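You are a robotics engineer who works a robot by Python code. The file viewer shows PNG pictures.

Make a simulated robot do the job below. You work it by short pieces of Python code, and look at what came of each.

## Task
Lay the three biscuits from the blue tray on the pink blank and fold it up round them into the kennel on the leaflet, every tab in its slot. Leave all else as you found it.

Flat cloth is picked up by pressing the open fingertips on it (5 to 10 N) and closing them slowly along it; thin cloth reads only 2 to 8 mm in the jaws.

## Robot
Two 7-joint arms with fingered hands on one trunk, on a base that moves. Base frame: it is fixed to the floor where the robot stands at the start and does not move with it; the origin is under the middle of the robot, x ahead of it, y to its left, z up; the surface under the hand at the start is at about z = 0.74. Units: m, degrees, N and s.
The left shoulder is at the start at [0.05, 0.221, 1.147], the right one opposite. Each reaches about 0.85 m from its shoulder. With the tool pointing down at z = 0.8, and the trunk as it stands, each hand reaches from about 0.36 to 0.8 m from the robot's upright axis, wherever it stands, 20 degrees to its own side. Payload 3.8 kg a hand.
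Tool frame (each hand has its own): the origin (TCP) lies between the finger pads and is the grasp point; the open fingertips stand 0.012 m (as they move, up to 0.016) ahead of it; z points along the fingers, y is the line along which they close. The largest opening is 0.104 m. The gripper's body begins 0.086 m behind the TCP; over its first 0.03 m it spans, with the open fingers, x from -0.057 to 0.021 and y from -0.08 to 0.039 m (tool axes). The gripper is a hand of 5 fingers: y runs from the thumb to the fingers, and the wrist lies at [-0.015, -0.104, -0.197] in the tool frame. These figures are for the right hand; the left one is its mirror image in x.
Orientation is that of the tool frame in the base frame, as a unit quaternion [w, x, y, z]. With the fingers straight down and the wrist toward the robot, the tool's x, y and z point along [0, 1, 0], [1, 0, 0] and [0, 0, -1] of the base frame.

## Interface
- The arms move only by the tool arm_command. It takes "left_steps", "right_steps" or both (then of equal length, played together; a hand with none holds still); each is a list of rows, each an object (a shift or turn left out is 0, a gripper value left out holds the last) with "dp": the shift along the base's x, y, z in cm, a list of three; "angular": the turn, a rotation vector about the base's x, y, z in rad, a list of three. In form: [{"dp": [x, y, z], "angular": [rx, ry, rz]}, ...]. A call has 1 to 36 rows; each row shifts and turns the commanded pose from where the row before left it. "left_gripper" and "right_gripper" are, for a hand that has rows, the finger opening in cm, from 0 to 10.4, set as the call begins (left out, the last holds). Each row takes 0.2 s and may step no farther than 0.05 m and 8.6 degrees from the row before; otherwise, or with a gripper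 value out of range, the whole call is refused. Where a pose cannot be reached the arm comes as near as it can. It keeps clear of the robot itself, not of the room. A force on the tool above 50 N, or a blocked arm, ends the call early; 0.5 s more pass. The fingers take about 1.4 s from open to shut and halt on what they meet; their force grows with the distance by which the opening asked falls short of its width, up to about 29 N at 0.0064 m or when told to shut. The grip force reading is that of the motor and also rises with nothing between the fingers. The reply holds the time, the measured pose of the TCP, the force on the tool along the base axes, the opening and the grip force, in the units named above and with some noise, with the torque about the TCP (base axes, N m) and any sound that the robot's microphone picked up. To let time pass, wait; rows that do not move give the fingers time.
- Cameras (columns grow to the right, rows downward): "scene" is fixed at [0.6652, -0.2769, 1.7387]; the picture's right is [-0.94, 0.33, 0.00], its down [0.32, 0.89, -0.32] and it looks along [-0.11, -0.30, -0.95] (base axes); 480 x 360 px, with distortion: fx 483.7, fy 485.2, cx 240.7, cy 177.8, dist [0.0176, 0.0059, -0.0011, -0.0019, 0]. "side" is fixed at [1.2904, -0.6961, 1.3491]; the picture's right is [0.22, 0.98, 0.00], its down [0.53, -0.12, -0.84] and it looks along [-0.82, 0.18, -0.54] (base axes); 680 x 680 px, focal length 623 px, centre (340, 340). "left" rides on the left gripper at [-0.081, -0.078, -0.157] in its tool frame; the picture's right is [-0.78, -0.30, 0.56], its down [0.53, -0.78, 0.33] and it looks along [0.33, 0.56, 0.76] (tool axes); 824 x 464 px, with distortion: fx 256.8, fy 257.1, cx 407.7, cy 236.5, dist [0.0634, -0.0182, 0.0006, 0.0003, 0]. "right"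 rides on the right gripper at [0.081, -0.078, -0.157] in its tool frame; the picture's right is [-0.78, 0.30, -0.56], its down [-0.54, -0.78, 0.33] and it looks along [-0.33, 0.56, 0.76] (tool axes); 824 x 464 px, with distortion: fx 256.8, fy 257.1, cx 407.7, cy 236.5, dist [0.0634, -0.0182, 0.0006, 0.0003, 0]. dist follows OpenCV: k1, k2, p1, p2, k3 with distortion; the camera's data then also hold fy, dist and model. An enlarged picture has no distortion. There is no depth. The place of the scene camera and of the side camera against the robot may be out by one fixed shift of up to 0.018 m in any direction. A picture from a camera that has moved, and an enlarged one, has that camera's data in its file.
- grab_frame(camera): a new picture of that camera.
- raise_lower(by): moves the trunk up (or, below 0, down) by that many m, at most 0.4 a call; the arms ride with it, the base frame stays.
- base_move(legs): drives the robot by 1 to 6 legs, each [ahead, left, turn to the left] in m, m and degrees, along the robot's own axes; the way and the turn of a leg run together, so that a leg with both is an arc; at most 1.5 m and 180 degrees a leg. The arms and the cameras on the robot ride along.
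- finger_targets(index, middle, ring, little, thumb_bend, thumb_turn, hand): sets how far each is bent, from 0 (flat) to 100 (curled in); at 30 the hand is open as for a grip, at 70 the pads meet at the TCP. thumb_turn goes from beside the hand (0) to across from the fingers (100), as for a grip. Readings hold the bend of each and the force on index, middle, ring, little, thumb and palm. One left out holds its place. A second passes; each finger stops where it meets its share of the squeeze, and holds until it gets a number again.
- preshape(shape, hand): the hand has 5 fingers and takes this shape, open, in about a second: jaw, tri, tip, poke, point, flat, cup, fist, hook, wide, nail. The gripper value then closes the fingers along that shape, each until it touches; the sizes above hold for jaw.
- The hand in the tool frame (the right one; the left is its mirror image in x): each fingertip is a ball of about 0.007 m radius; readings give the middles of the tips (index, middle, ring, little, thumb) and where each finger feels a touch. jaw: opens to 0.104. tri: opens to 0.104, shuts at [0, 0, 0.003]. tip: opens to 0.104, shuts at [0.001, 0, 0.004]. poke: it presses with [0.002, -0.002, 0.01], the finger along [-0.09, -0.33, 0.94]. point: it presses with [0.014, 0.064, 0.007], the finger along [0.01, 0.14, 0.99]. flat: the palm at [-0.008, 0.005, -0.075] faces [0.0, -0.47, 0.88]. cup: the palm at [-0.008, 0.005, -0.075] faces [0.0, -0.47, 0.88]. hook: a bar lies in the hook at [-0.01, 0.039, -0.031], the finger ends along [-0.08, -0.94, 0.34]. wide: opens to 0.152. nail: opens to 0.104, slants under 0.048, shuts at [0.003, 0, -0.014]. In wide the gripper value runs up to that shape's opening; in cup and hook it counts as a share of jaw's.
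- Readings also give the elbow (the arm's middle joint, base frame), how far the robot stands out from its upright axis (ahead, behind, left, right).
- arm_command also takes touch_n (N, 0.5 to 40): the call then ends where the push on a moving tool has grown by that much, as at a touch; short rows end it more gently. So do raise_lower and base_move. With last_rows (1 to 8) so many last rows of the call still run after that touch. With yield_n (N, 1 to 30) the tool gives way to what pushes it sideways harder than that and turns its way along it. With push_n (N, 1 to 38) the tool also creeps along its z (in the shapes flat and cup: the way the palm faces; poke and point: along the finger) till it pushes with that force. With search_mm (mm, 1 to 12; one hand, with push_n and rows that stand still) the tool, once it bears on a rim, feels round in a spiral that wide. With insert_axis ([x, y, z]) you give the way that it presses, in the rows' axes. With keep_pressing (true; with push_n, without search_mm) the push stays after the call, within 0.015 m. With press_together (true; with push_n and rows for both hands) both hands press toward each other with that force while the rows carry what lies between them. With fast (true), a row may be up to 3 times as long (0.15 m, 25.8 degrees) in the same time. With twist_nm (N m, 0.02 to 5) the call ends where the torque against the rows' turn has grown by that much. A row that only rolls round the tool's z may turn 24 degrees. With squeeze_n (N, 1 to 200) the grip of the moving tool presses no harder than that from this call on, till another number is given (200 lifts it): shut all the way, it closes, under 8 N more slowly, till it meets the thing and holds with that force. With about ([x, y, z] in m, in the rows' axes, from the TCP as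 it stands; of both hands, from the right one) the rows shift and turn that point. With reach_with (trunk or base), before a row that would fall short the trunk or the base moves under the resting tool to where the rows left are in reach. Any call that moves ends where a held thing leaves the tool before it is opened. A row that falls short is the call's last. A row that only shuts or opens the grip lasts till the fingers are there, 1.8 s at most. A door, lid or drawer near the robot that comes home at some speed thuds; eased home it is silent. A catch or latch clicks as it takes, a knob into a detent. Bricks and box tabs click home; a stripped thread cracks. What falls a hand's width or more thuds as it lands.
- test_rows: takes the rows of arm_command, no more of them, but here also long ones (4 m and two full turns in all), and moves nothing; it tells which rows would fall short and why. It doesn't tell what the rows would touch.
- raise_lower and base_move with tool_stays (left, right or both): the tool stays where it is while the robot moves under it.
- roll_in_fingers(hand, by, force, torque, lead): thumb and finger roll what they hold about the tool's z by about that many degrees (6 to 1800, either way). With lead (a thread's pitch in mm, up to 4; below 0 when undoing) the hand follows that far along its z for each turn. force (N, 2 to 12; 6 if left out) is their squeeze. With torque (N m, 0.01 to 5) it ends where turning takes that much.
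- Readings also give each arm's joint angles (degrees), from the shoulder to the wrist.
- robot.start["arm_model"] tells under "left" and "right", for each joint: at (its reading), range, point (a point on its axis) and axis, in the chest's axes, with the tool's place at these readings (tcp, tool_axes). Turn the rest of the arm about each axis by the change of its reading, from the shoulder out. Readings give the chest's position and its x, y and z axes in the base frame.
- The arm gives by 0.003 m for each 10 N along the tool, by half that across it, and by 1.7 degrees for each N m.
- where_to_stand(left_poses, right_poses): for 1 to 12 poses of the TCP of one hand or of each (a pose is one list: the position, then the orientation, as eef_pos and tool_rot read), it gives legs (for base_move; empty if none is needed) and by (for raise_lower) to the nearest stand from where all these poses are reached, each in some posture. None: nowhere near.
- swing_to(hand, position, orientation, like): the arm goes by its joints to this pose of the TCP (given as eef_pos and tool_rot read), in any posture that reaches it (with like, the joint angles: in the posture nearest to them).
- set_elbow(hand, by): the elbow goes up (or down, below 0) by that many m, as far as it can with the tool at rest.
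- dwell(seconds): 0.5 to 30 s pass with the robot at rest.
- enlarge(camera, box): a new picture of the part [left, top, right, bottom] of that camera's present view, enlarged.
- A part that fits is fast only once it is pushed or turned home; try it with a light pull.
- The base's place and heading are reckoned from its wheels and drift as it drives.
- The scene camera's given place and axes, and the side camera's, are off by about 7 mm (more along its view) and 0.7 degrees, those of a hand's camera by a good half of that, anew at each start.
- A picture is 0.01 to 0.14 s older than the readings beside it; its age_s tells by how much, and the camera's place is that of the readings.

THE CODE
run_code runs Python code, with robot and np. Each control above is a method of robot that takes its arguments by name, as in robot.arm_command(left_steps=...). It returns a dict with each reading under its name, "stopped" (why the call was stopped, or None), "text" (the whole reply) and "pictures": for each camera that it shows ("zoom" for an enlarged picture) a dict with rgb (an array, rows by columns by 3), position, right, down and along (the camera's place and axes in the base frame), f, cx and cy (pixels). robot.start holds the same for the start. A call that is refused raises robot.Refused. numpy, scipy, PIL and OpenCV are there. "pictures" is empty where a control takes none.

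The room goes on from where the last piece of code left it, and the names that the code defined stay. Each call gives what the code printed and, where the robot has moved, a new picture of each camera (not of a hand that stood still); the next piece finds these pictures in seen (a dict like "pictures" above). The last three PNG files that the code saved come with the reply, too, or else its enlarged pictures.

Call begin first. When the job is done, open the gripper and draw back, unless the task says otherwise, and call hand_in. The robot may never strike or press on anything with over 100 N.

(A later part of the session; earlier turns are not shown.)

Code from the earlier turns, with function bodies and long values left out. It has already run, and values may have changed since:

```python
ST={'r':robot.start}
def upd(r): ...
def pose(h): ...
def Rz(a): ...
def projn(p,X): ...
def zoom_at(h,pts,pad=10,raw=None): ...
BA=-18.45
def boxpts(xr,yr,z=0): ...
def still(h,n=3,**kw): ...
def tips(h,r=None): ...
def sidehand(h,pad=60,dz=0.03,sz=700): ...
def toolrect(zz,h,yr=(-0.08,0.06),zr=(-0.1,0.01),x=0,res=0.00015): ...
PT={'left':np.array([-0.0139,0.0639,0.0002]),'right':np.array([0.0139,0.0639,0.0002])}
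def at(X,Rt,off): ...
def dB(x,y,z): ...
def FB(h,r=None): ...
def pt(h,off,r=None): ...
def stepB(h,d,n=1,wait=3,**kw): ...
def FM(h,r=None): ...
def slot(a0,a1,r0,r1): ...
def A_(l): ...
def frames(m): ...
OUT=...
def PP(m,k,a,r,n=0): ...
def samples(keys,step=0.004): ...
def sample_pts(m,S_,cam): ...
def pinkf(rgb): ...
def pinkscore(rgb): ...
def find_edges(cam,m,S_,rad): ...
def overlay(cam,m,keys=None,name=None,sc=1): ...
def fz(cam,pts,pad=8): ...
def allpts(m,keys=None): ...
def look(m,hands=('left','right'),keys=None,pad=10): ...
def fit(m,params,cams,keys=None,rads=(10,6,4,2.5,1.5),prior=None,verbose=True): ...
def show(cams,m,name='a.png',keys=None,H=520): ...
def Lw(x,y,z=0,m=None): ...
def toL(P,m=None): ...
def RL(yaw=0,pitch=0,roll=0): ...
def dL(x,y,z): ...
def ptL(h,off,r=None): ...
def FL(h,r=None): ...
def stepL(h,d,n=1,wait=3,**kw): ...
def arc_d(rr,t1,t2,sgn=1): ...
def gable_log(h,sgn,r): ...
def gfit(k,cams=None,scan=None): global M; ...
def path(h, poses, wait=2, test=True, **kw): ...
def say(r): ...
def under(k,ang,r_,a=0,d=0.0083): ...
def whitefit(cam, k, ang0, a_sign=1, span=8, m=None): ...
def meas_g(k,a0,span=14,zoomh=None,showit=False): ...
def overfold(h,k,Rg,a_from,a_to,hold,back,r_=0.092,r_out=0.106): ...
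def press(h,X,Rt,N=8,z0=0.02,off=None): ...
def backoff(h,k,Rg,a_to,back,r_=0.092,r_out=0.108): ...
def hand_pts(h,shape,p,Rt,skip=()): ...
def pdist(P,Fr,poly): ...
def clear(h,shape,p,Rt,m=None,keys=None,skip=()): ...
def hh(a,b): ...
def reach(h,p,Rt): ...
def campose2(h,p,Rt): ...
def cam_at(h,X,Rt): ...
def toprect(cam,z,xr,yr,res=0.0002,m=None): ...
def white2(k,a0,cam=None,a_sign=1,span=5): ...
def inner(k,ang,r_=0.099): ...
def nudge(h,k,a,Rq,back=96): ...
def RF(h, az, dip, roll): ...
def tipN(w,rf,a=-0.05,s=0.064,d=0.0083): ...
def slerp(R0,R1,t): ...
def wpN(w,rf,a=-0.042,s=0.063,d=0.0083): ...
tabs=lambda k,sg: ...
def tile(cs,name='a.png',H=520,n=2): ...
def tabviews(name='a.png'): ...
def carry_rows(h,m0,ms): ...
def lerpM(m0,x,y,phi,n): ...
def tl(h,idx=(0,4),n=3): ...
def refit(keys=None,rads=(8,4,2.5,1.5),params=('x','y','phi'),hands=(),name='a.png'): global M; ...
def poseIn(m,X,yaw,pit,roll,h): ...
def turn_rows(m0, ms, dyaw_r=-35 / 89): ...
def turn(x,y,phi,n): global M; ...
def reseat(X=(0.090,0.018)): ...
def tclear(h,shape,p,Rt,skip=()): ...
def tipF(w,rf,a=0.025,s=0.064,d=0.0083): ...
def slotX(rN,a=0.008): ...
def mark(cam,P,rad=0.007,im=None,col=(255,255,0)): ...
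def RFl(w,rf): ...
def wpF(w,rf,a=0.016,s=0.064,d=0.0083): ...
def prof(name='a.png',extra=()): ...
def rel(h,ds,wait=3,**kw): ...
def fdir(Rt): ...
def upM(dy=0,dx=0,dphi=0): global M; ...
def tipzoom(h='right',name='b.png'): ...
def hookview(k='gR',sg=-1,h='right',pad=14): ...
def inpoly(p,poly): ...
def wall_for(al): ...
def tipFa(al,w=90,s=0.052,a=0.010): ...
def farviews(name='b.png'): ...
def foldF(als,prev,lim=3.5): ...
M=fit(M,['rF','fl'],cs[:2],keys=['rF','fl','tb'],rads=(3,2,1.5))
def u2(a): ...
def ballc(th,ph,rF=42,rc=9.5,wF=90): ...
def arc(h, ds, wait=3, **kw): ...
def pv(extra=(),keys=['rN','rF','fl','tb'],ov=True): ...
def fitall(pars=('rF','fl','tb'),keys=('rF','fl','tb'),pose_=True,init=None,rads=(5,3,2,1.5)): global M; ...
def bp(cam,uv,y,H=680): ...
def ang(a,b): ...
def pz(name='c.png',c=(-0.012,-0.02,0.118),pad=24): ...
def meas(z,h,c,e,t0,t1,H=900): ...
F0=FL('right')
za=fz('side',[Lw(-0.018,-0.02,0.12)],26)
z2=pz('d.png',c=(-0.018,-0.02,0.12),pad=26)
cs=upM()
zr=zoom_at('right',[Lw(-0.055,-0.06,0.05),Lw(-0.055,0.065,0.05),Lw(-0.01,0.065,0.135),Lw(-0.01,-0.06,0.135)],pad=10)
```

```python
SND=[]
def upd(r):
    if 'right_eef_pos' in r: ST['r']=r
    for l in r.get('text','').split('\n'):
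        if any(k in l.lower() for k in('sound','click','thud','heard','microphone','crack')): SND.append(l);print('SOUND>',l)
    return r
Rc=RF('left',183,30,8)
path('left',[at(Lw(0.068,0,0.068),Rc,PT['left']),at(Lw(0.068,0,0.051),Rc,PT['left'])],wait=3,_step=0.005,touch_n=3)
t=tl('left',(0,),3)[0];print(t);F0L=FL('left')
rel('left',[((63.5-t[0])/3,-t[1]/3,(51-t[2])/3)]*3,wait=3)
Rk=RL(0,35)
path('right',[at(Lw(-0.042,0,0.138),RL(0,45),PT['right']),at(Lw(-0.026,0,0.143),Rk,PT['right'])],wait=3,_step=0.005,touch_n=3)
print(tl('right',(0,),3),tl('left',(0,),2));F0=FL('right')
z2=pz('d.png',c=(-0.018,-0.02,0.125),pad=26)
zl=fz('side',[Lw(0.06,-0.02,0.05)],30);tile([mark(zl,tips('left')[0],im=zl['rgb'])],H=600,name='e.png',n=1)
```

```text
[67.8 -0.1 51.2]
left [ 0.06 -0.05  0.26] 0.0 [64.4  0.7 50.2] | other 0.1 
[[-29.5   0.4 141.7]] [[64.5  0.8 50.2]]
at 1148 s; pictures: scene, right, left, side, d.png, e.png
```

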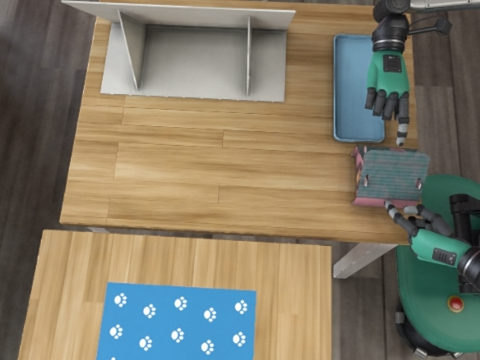

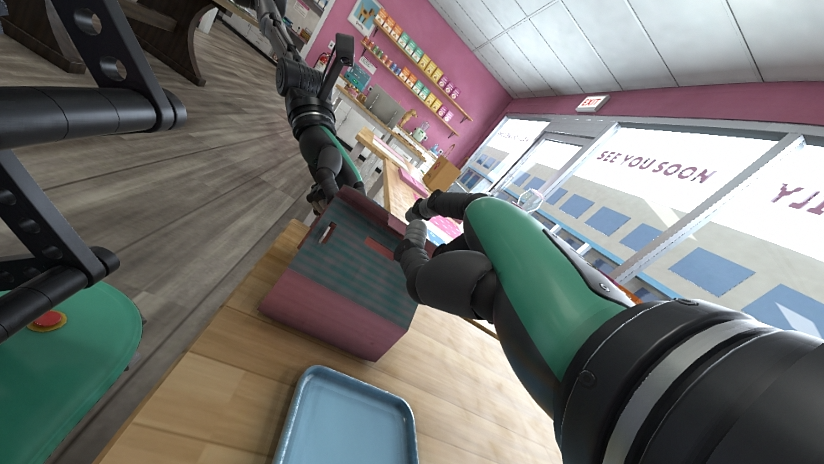

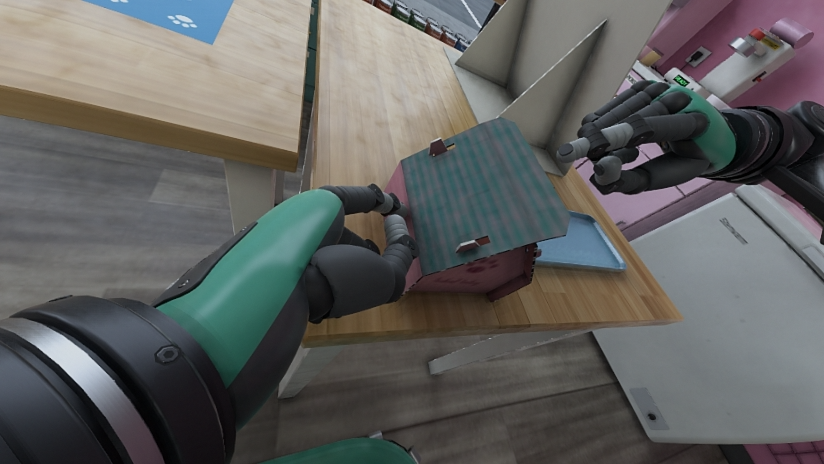

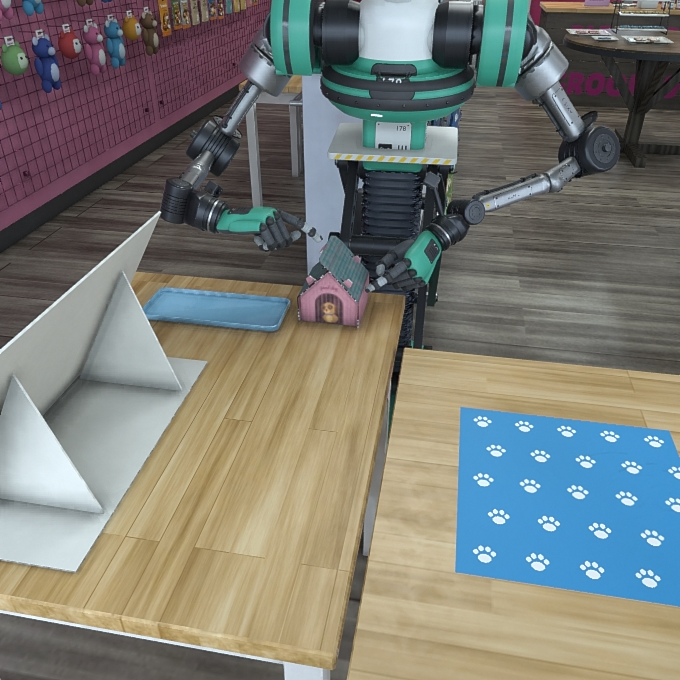

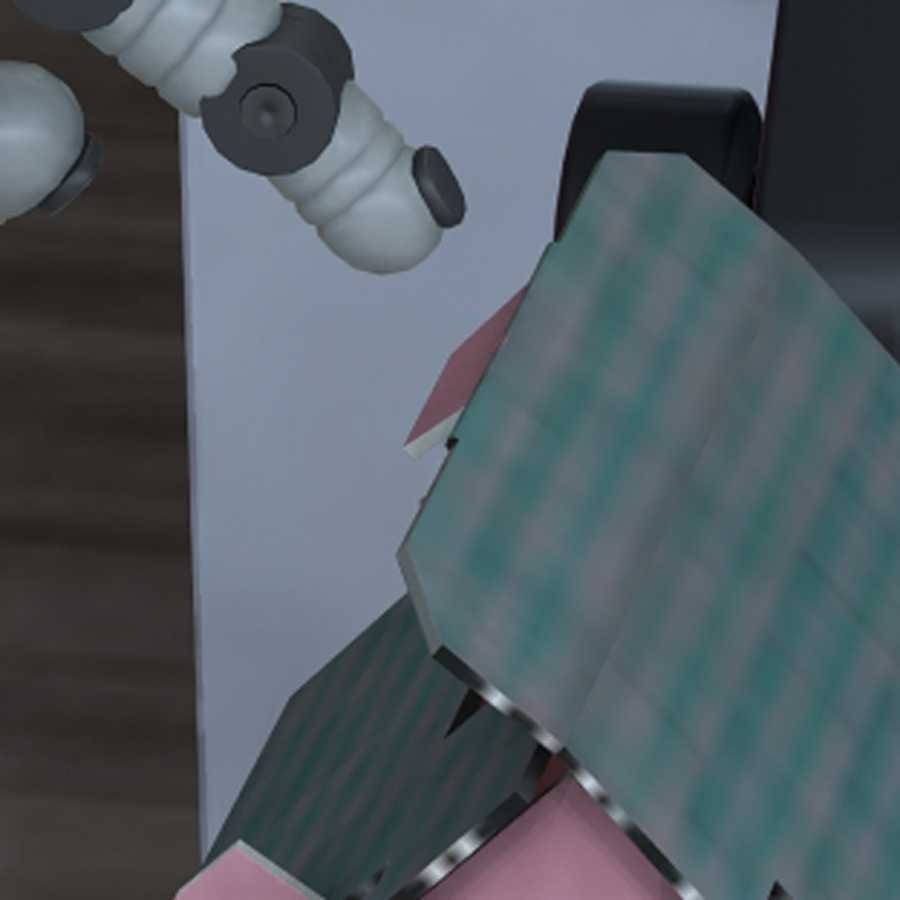

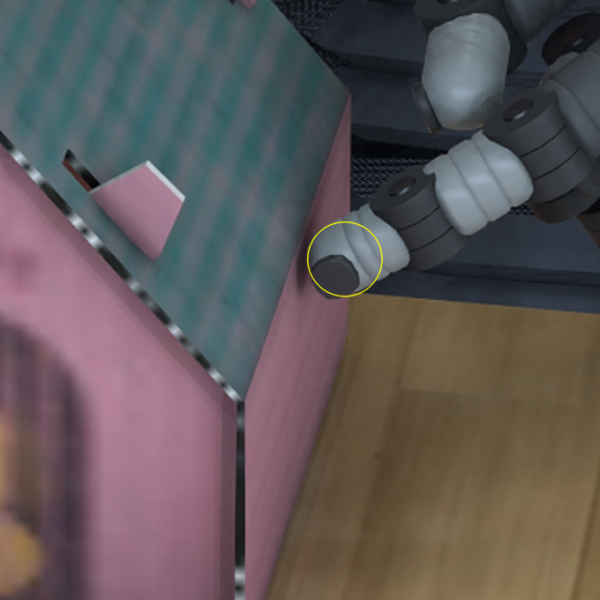

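```python
b=bp(z2,(385,216),0,900);print(b,bp(z2,(407,544),-50,900),bp(z2,(565,747),-62,900))
rel('left',[(-0.8,0,0.5)]*2,wait=2)
d=np.array([-19.6,136.5])-b
arc('right',[(d[0]/3,0,d[1]/3,0)]*3+[(0,0,-1.5,0)],wait=3)
arc('right',[(-1.2,0,-1.5,0)]*4,wait=2)
arc('right',[(-0.5,0,-1.6,0)]*4,wait=3)
print(tl('right',(0,),2))
z2=pz('d.png',c=(-0.018,-0.02,0.115),pad=26)
```

```text
[-30.0355 141.9548] [-16.7457 128.8457] [  2.0303 113.6571]
left [-0.1  -0.33 -0.03] 0.1 [61.1  1.3 50.4] | other 0.1 
right [ 0.08 -0.27  0.01] 0.1 [-18.8   0.7 135.4] | other 0.1 
right [-0.67 -0.45  0.82] 1.0 [-23.9  -0.2 129.6] | other 0.3 
right [-0.42 -0.26  2.03] 2.2 [-27.8  -0.7 123.8] | other 0.8 
[[-27.7  -0.6 123.6]]
at 1155 s; pictures: scene, right, side, d.png
```

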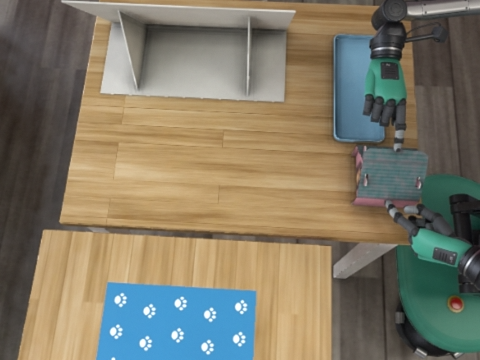

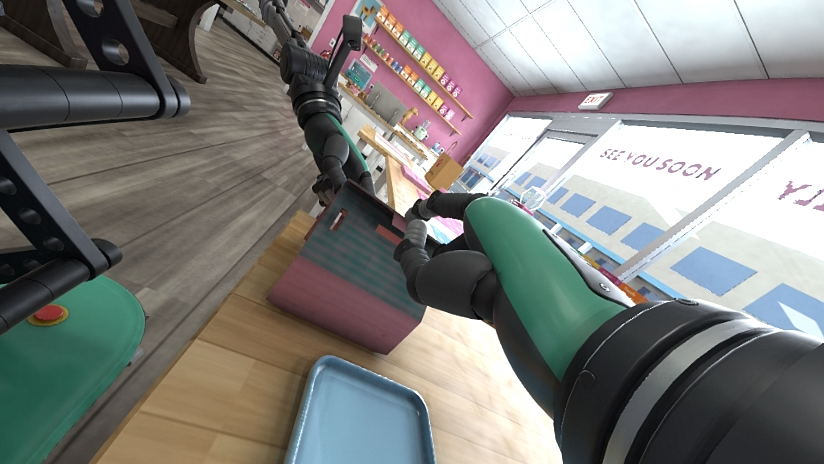

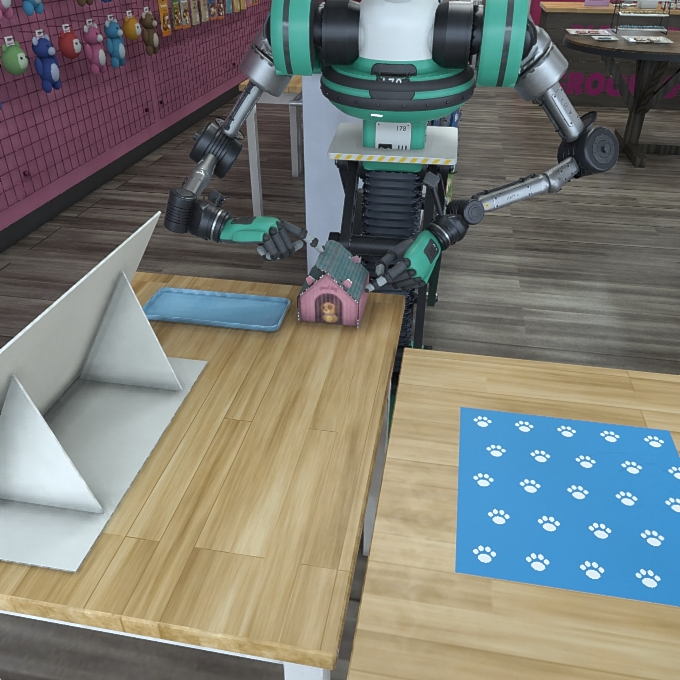

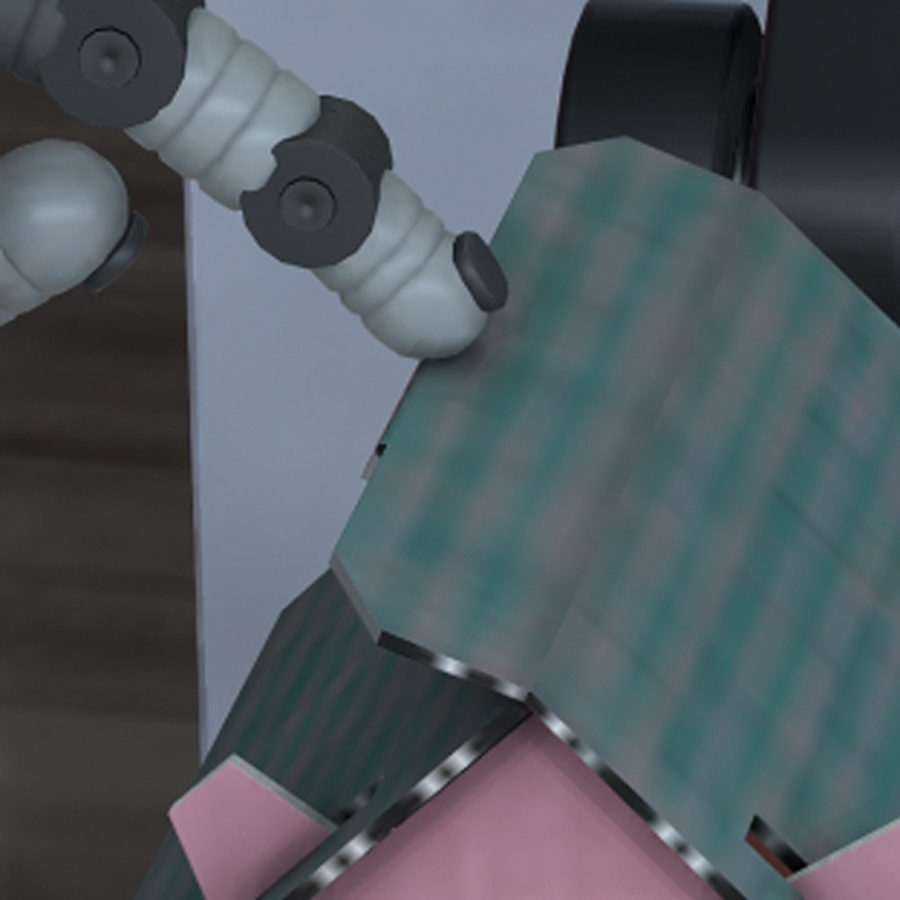

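```python
def fm(z,h,e):
    h=bp(z,h,-62,900);e=bp(z,e,-50,900);print('hinge',h.round(1),'end',e.round(1),ang(h,e))
fm(z2,(530,692),(338,554))
arc('right',[(-0.1,0,-1.6,0)]*4,wait=2)
arc('right',[(0.5,0,-1.5,0)]*3,wait=3)
print(tl('right',(0,),2))
z2=pz('d.png',c=(-0.018,-0.02,0.11),pad=26)
def rz(name='e.png',pad=14):
    z=zoom_at('right',[Lw(-0.03,0.0,0.085),Lw(-0.02,0.035,0.085),Lw(-0.025,0.035,0.115),Lw(-0.03,0,0.12)],pad=pad);tile([z],H=800,name=name,n=1);return z
zr=rz()
```

```text
hinge [ -1.6 109.7] end [-24.2 117.3] (161.4, 23.8)
right [-1.28 -0.2   3.25] 2.8 [-26.2  -0.2 118.9] | other 2.1 
right [-1.39 -0.16  2.39] 2.3 [-25.2  -1.2 113.5] | other 2.4 
[[-24.8  -1.1 113.8]]
at 1159 s; pictures: scene, right, side, d.png, e.png
```

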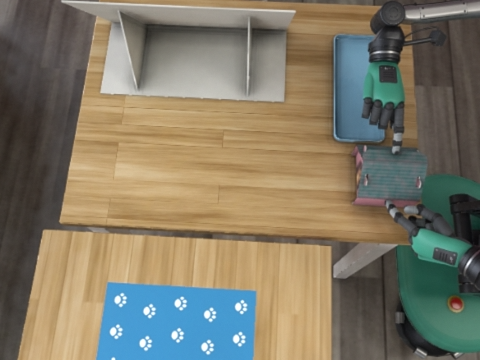

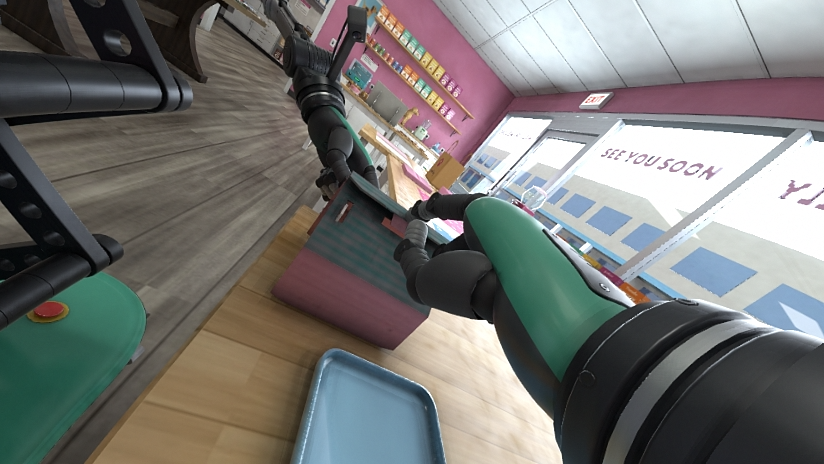

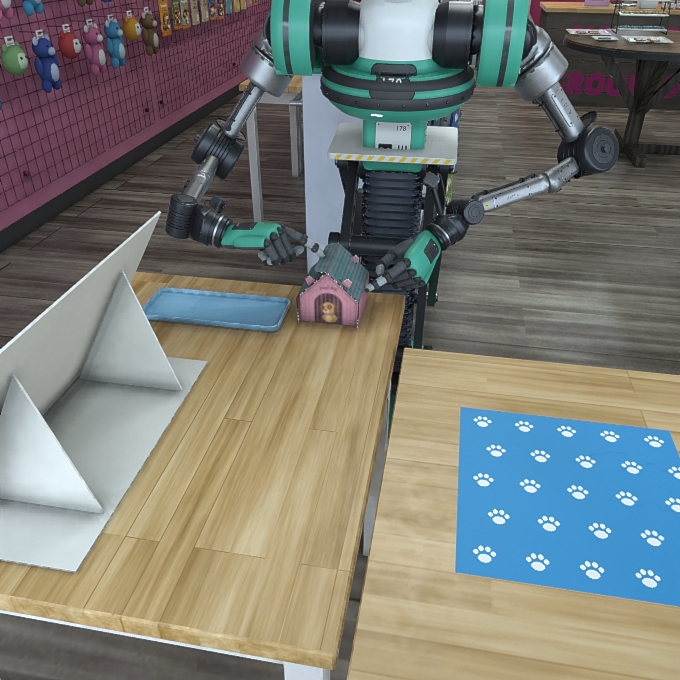

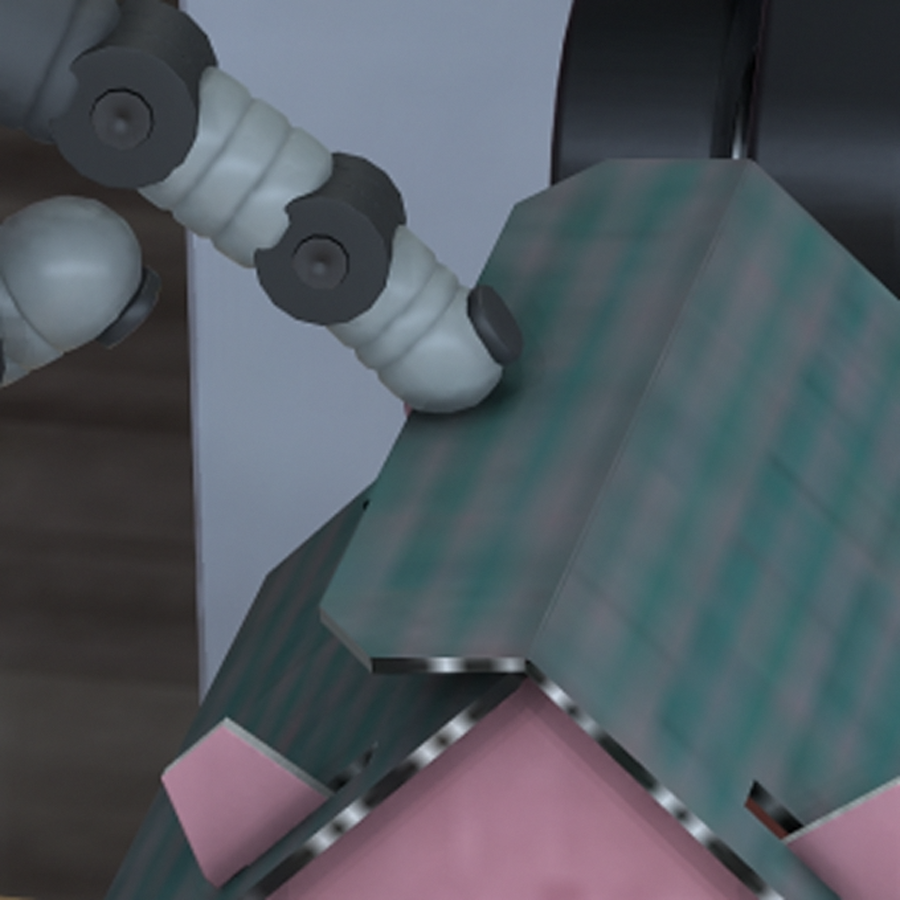

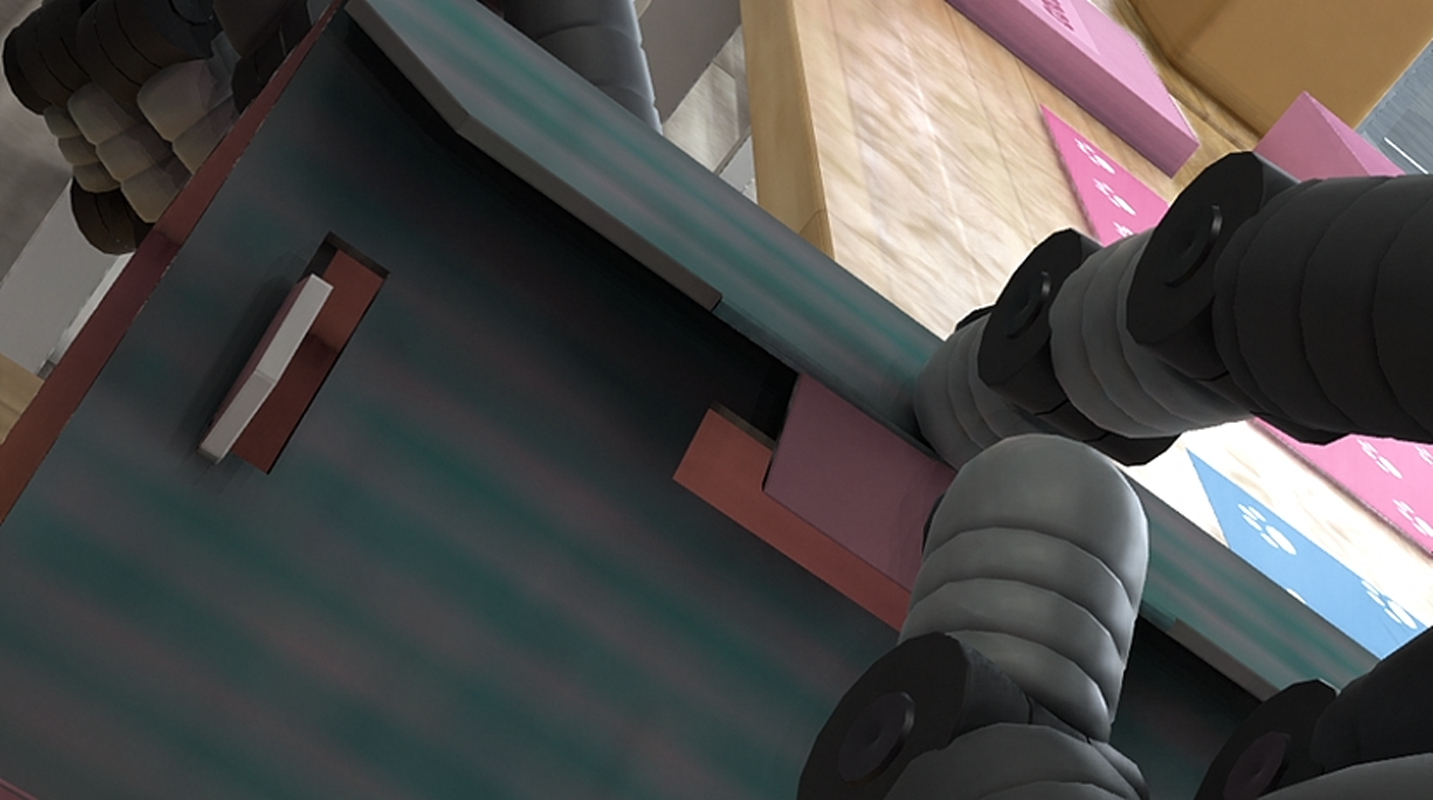

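```python
fm(z2,(528,658),(325,602))
def prj(cam,P,H): 
    u=projn(cam,np.atleast_2d(P));return ((u+0.5)*H/cam['rgb'].shape[0]-0.5).round(0)
m=dict(M,rF=45,fl=50,tb=81.5)
s=0.001
print('slot model',prj(zr,np.array([PP(m,'rN',17.5*s,51.6*s,-s),PP(m,'rN',17.5*s,60.2*s,-s)]),800),'seen (675,480),(716,401)')
print('hook slot model', [prj(zr,PP(m,'rN',pl[:,0],pl[:,1],np.full(len(pl),-s)),800).tolist() for pl in OUT['rN'] if len(pl)<=5 and pl[:,0].min()>0.03])
print('tab model',prj(zr,np.array([PP(m,'tb',15.7*s,0,-s),PP(m,'tb',12*s,11*s,-s)]),800),'seen (800,373),(765,488)')
print('flap model',prj(zr,np.array([PP(m,'fl',50*s,24.7*s,-s),PP(m,'fl',62*s,16.8*s,-s)]),800),'seen (467,115)')
```

```text
hinge [ -1.8 109.7] end [-25.7 107.8] (184.5, 24.0)
slot model [[652. 450.]
 [696. 371.]] seen (675,480),(716,401)
hook slot model [[[239.0, 449.0], [368.0, 244.0], [306.0, 202.0], [174.0, 407.0], [239.0, 449.0]]]
tab model [[775. 351.]
 [732. 476.]] seen (800,373),(765,488)
flap model [[436.  94.]
 [324. -27.]] seen (467,115)
at 1159 s; pictures: none, as the robot has not moved
```

```python
arc('right',[(1.0,0,-0.7,1)]*4,wait=3)
print(tl('right',(0,),2))
z2=pz('d.png',c=(-0.018,-0.02,0.11),pad=26);zr=rz()
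```

```text
right [-2.08 -0.36  2.64] 2.6 [-21.6  -0.6 111.4] | other 2.1 
[[-21.6  -0.6 111.3]]
at 1162 s; pictures: scene, right, side, d.png, e.png
```

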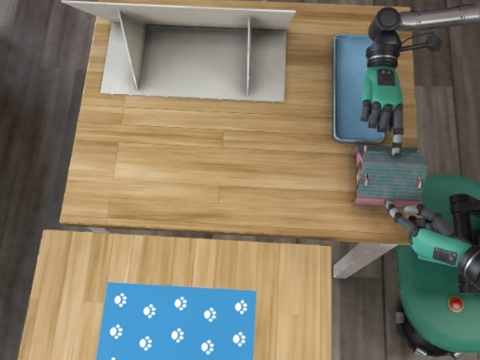

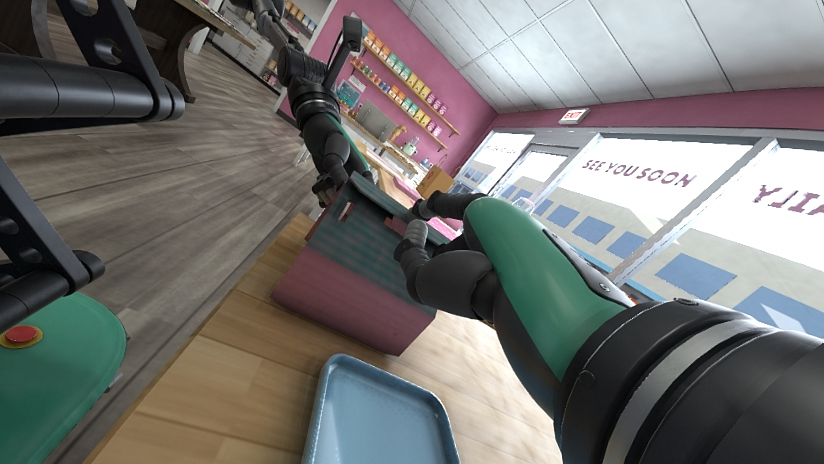

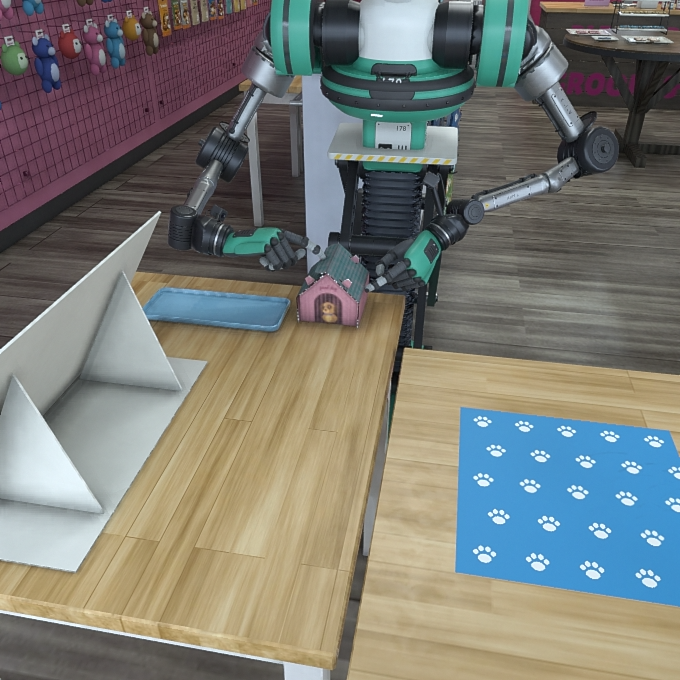

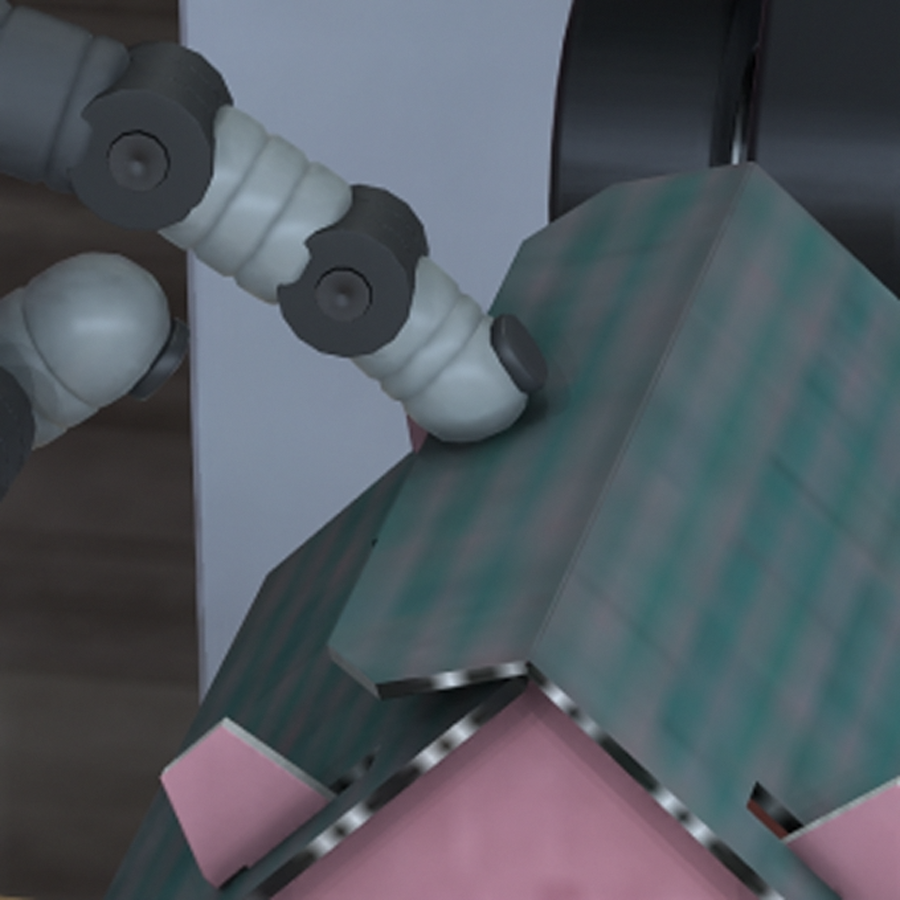

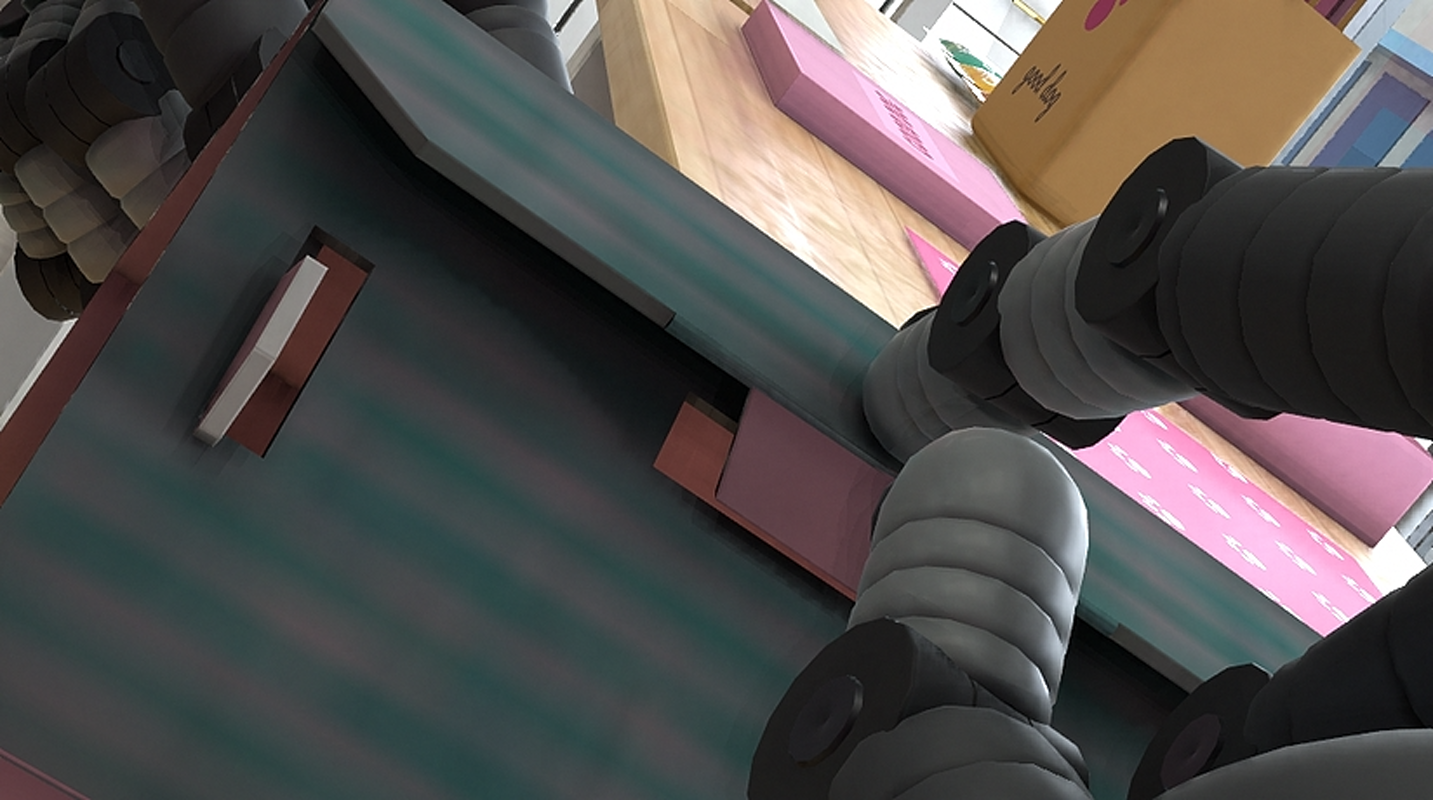

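```python
fm(z2,(528,660),(331,641))
arc('right',[(0.7,0,-0.7,0.5)]*2,wait=3)
arc('right',[(0.7,0,-0.7,0.5)]*2,wait=3)
print(tl('right',(0,),2))
z2=pz('d.png',c=(-0.018,-0.02,0.11),pad=26);zr=rz()
```

```text
hinge [ -1.8 109.4] end [-25.2 103.4] (194.5, 24.1)
right [-2.03  0.25  1.89] 2.6 [-20.5   0.1 110.3] | other 2.4 
right [-2.14  0.25  1.99] 3.0 [-17.7   0.9 110.6] | other 2.5 
[[-19.1   0.2 109.6]]
at 1166 s; pictures: scene, right, side, d.png, e.png
```

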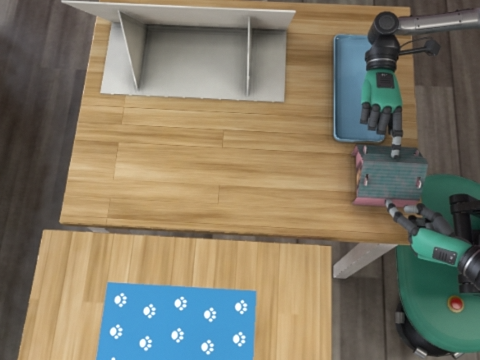

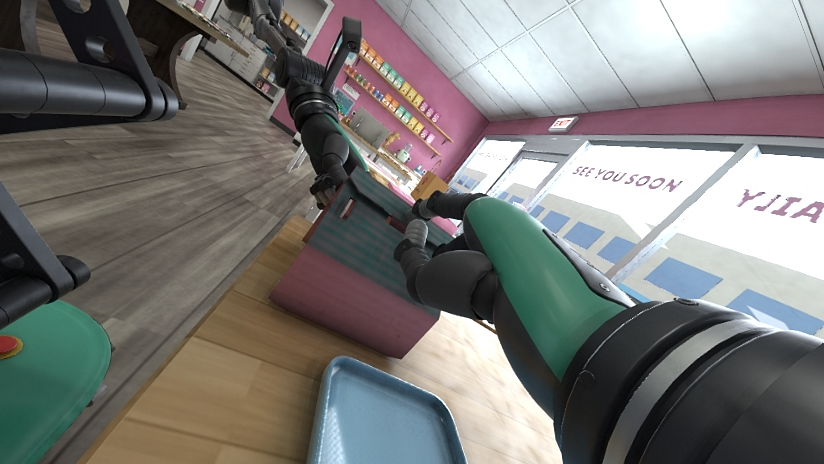

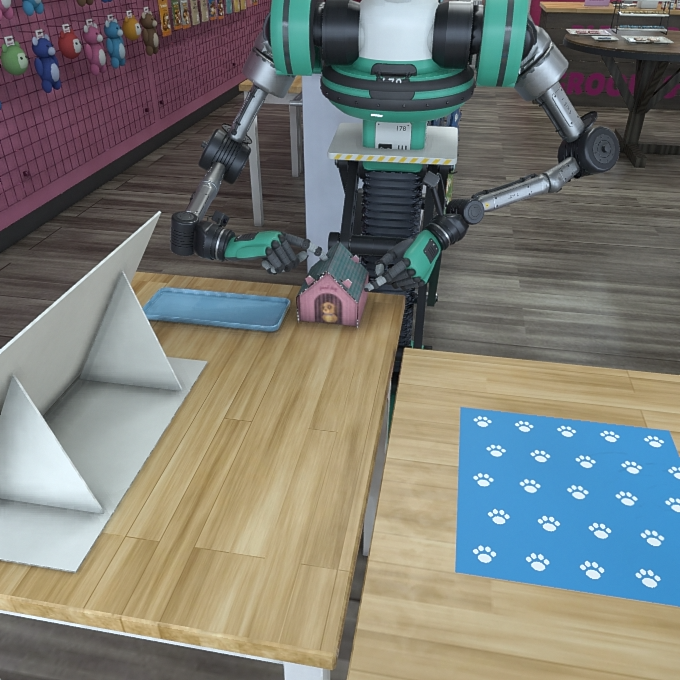

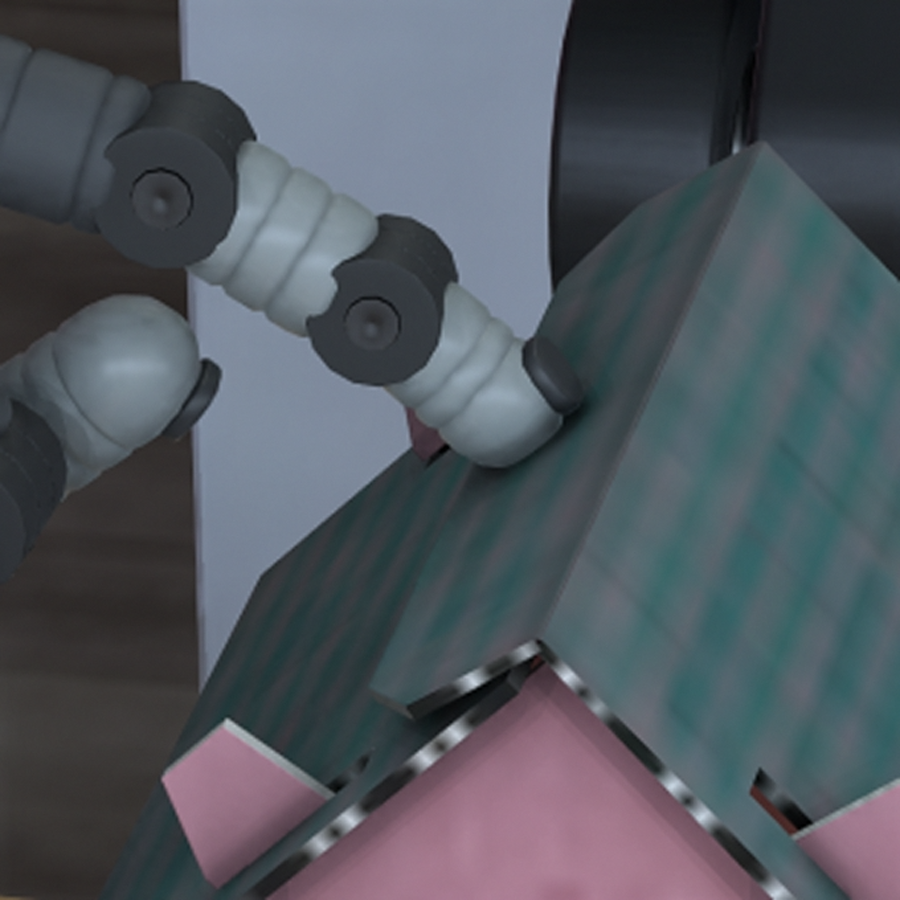

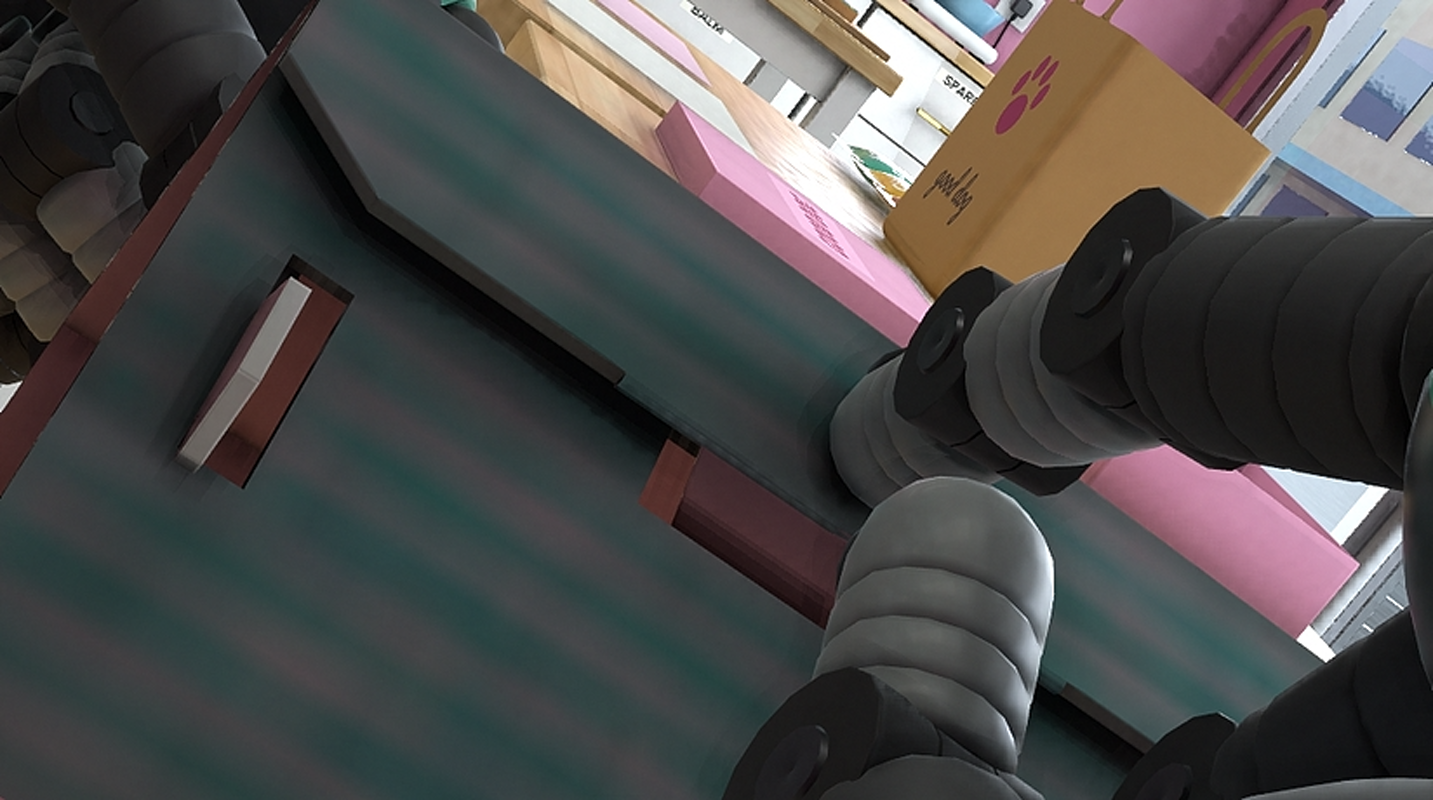

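```python
fm(z2,(541,640),(372,686))
for i in range(3):
    r=arc('right',[(0.6,0,-0.7,0.5)]*2,wait=3)
    if r['right_finger forces'][0]>6: break
print(tl('right',(0,),2),SND)
z2=pz('d.png',c=(-0.018,-0.02,0.11),pad=26);zr=rz()
```

```text
hinge [ -0.5 111.8] end [-21.   98.6] (212.8, 24.4)
SOUND> heard: click
SOUND: ['heard: click']
right [-3.09 -0.17  2.64] 3.7 [-17.5  -0.5 106.8] | other 2.6 
right [-4.34 -0.61  3.14] 5.3 [-17.1   0.4 106.8] | other 3.9 
right [-4.51 -0.47  4.56] 6.0 [-16.4  -1.  105.6] | other 3.7 
[[-15.1  -0.8 105.7]] ['heard: click']
at 1171 s; pictures: scene, right, left, side, d.png, e.png
```

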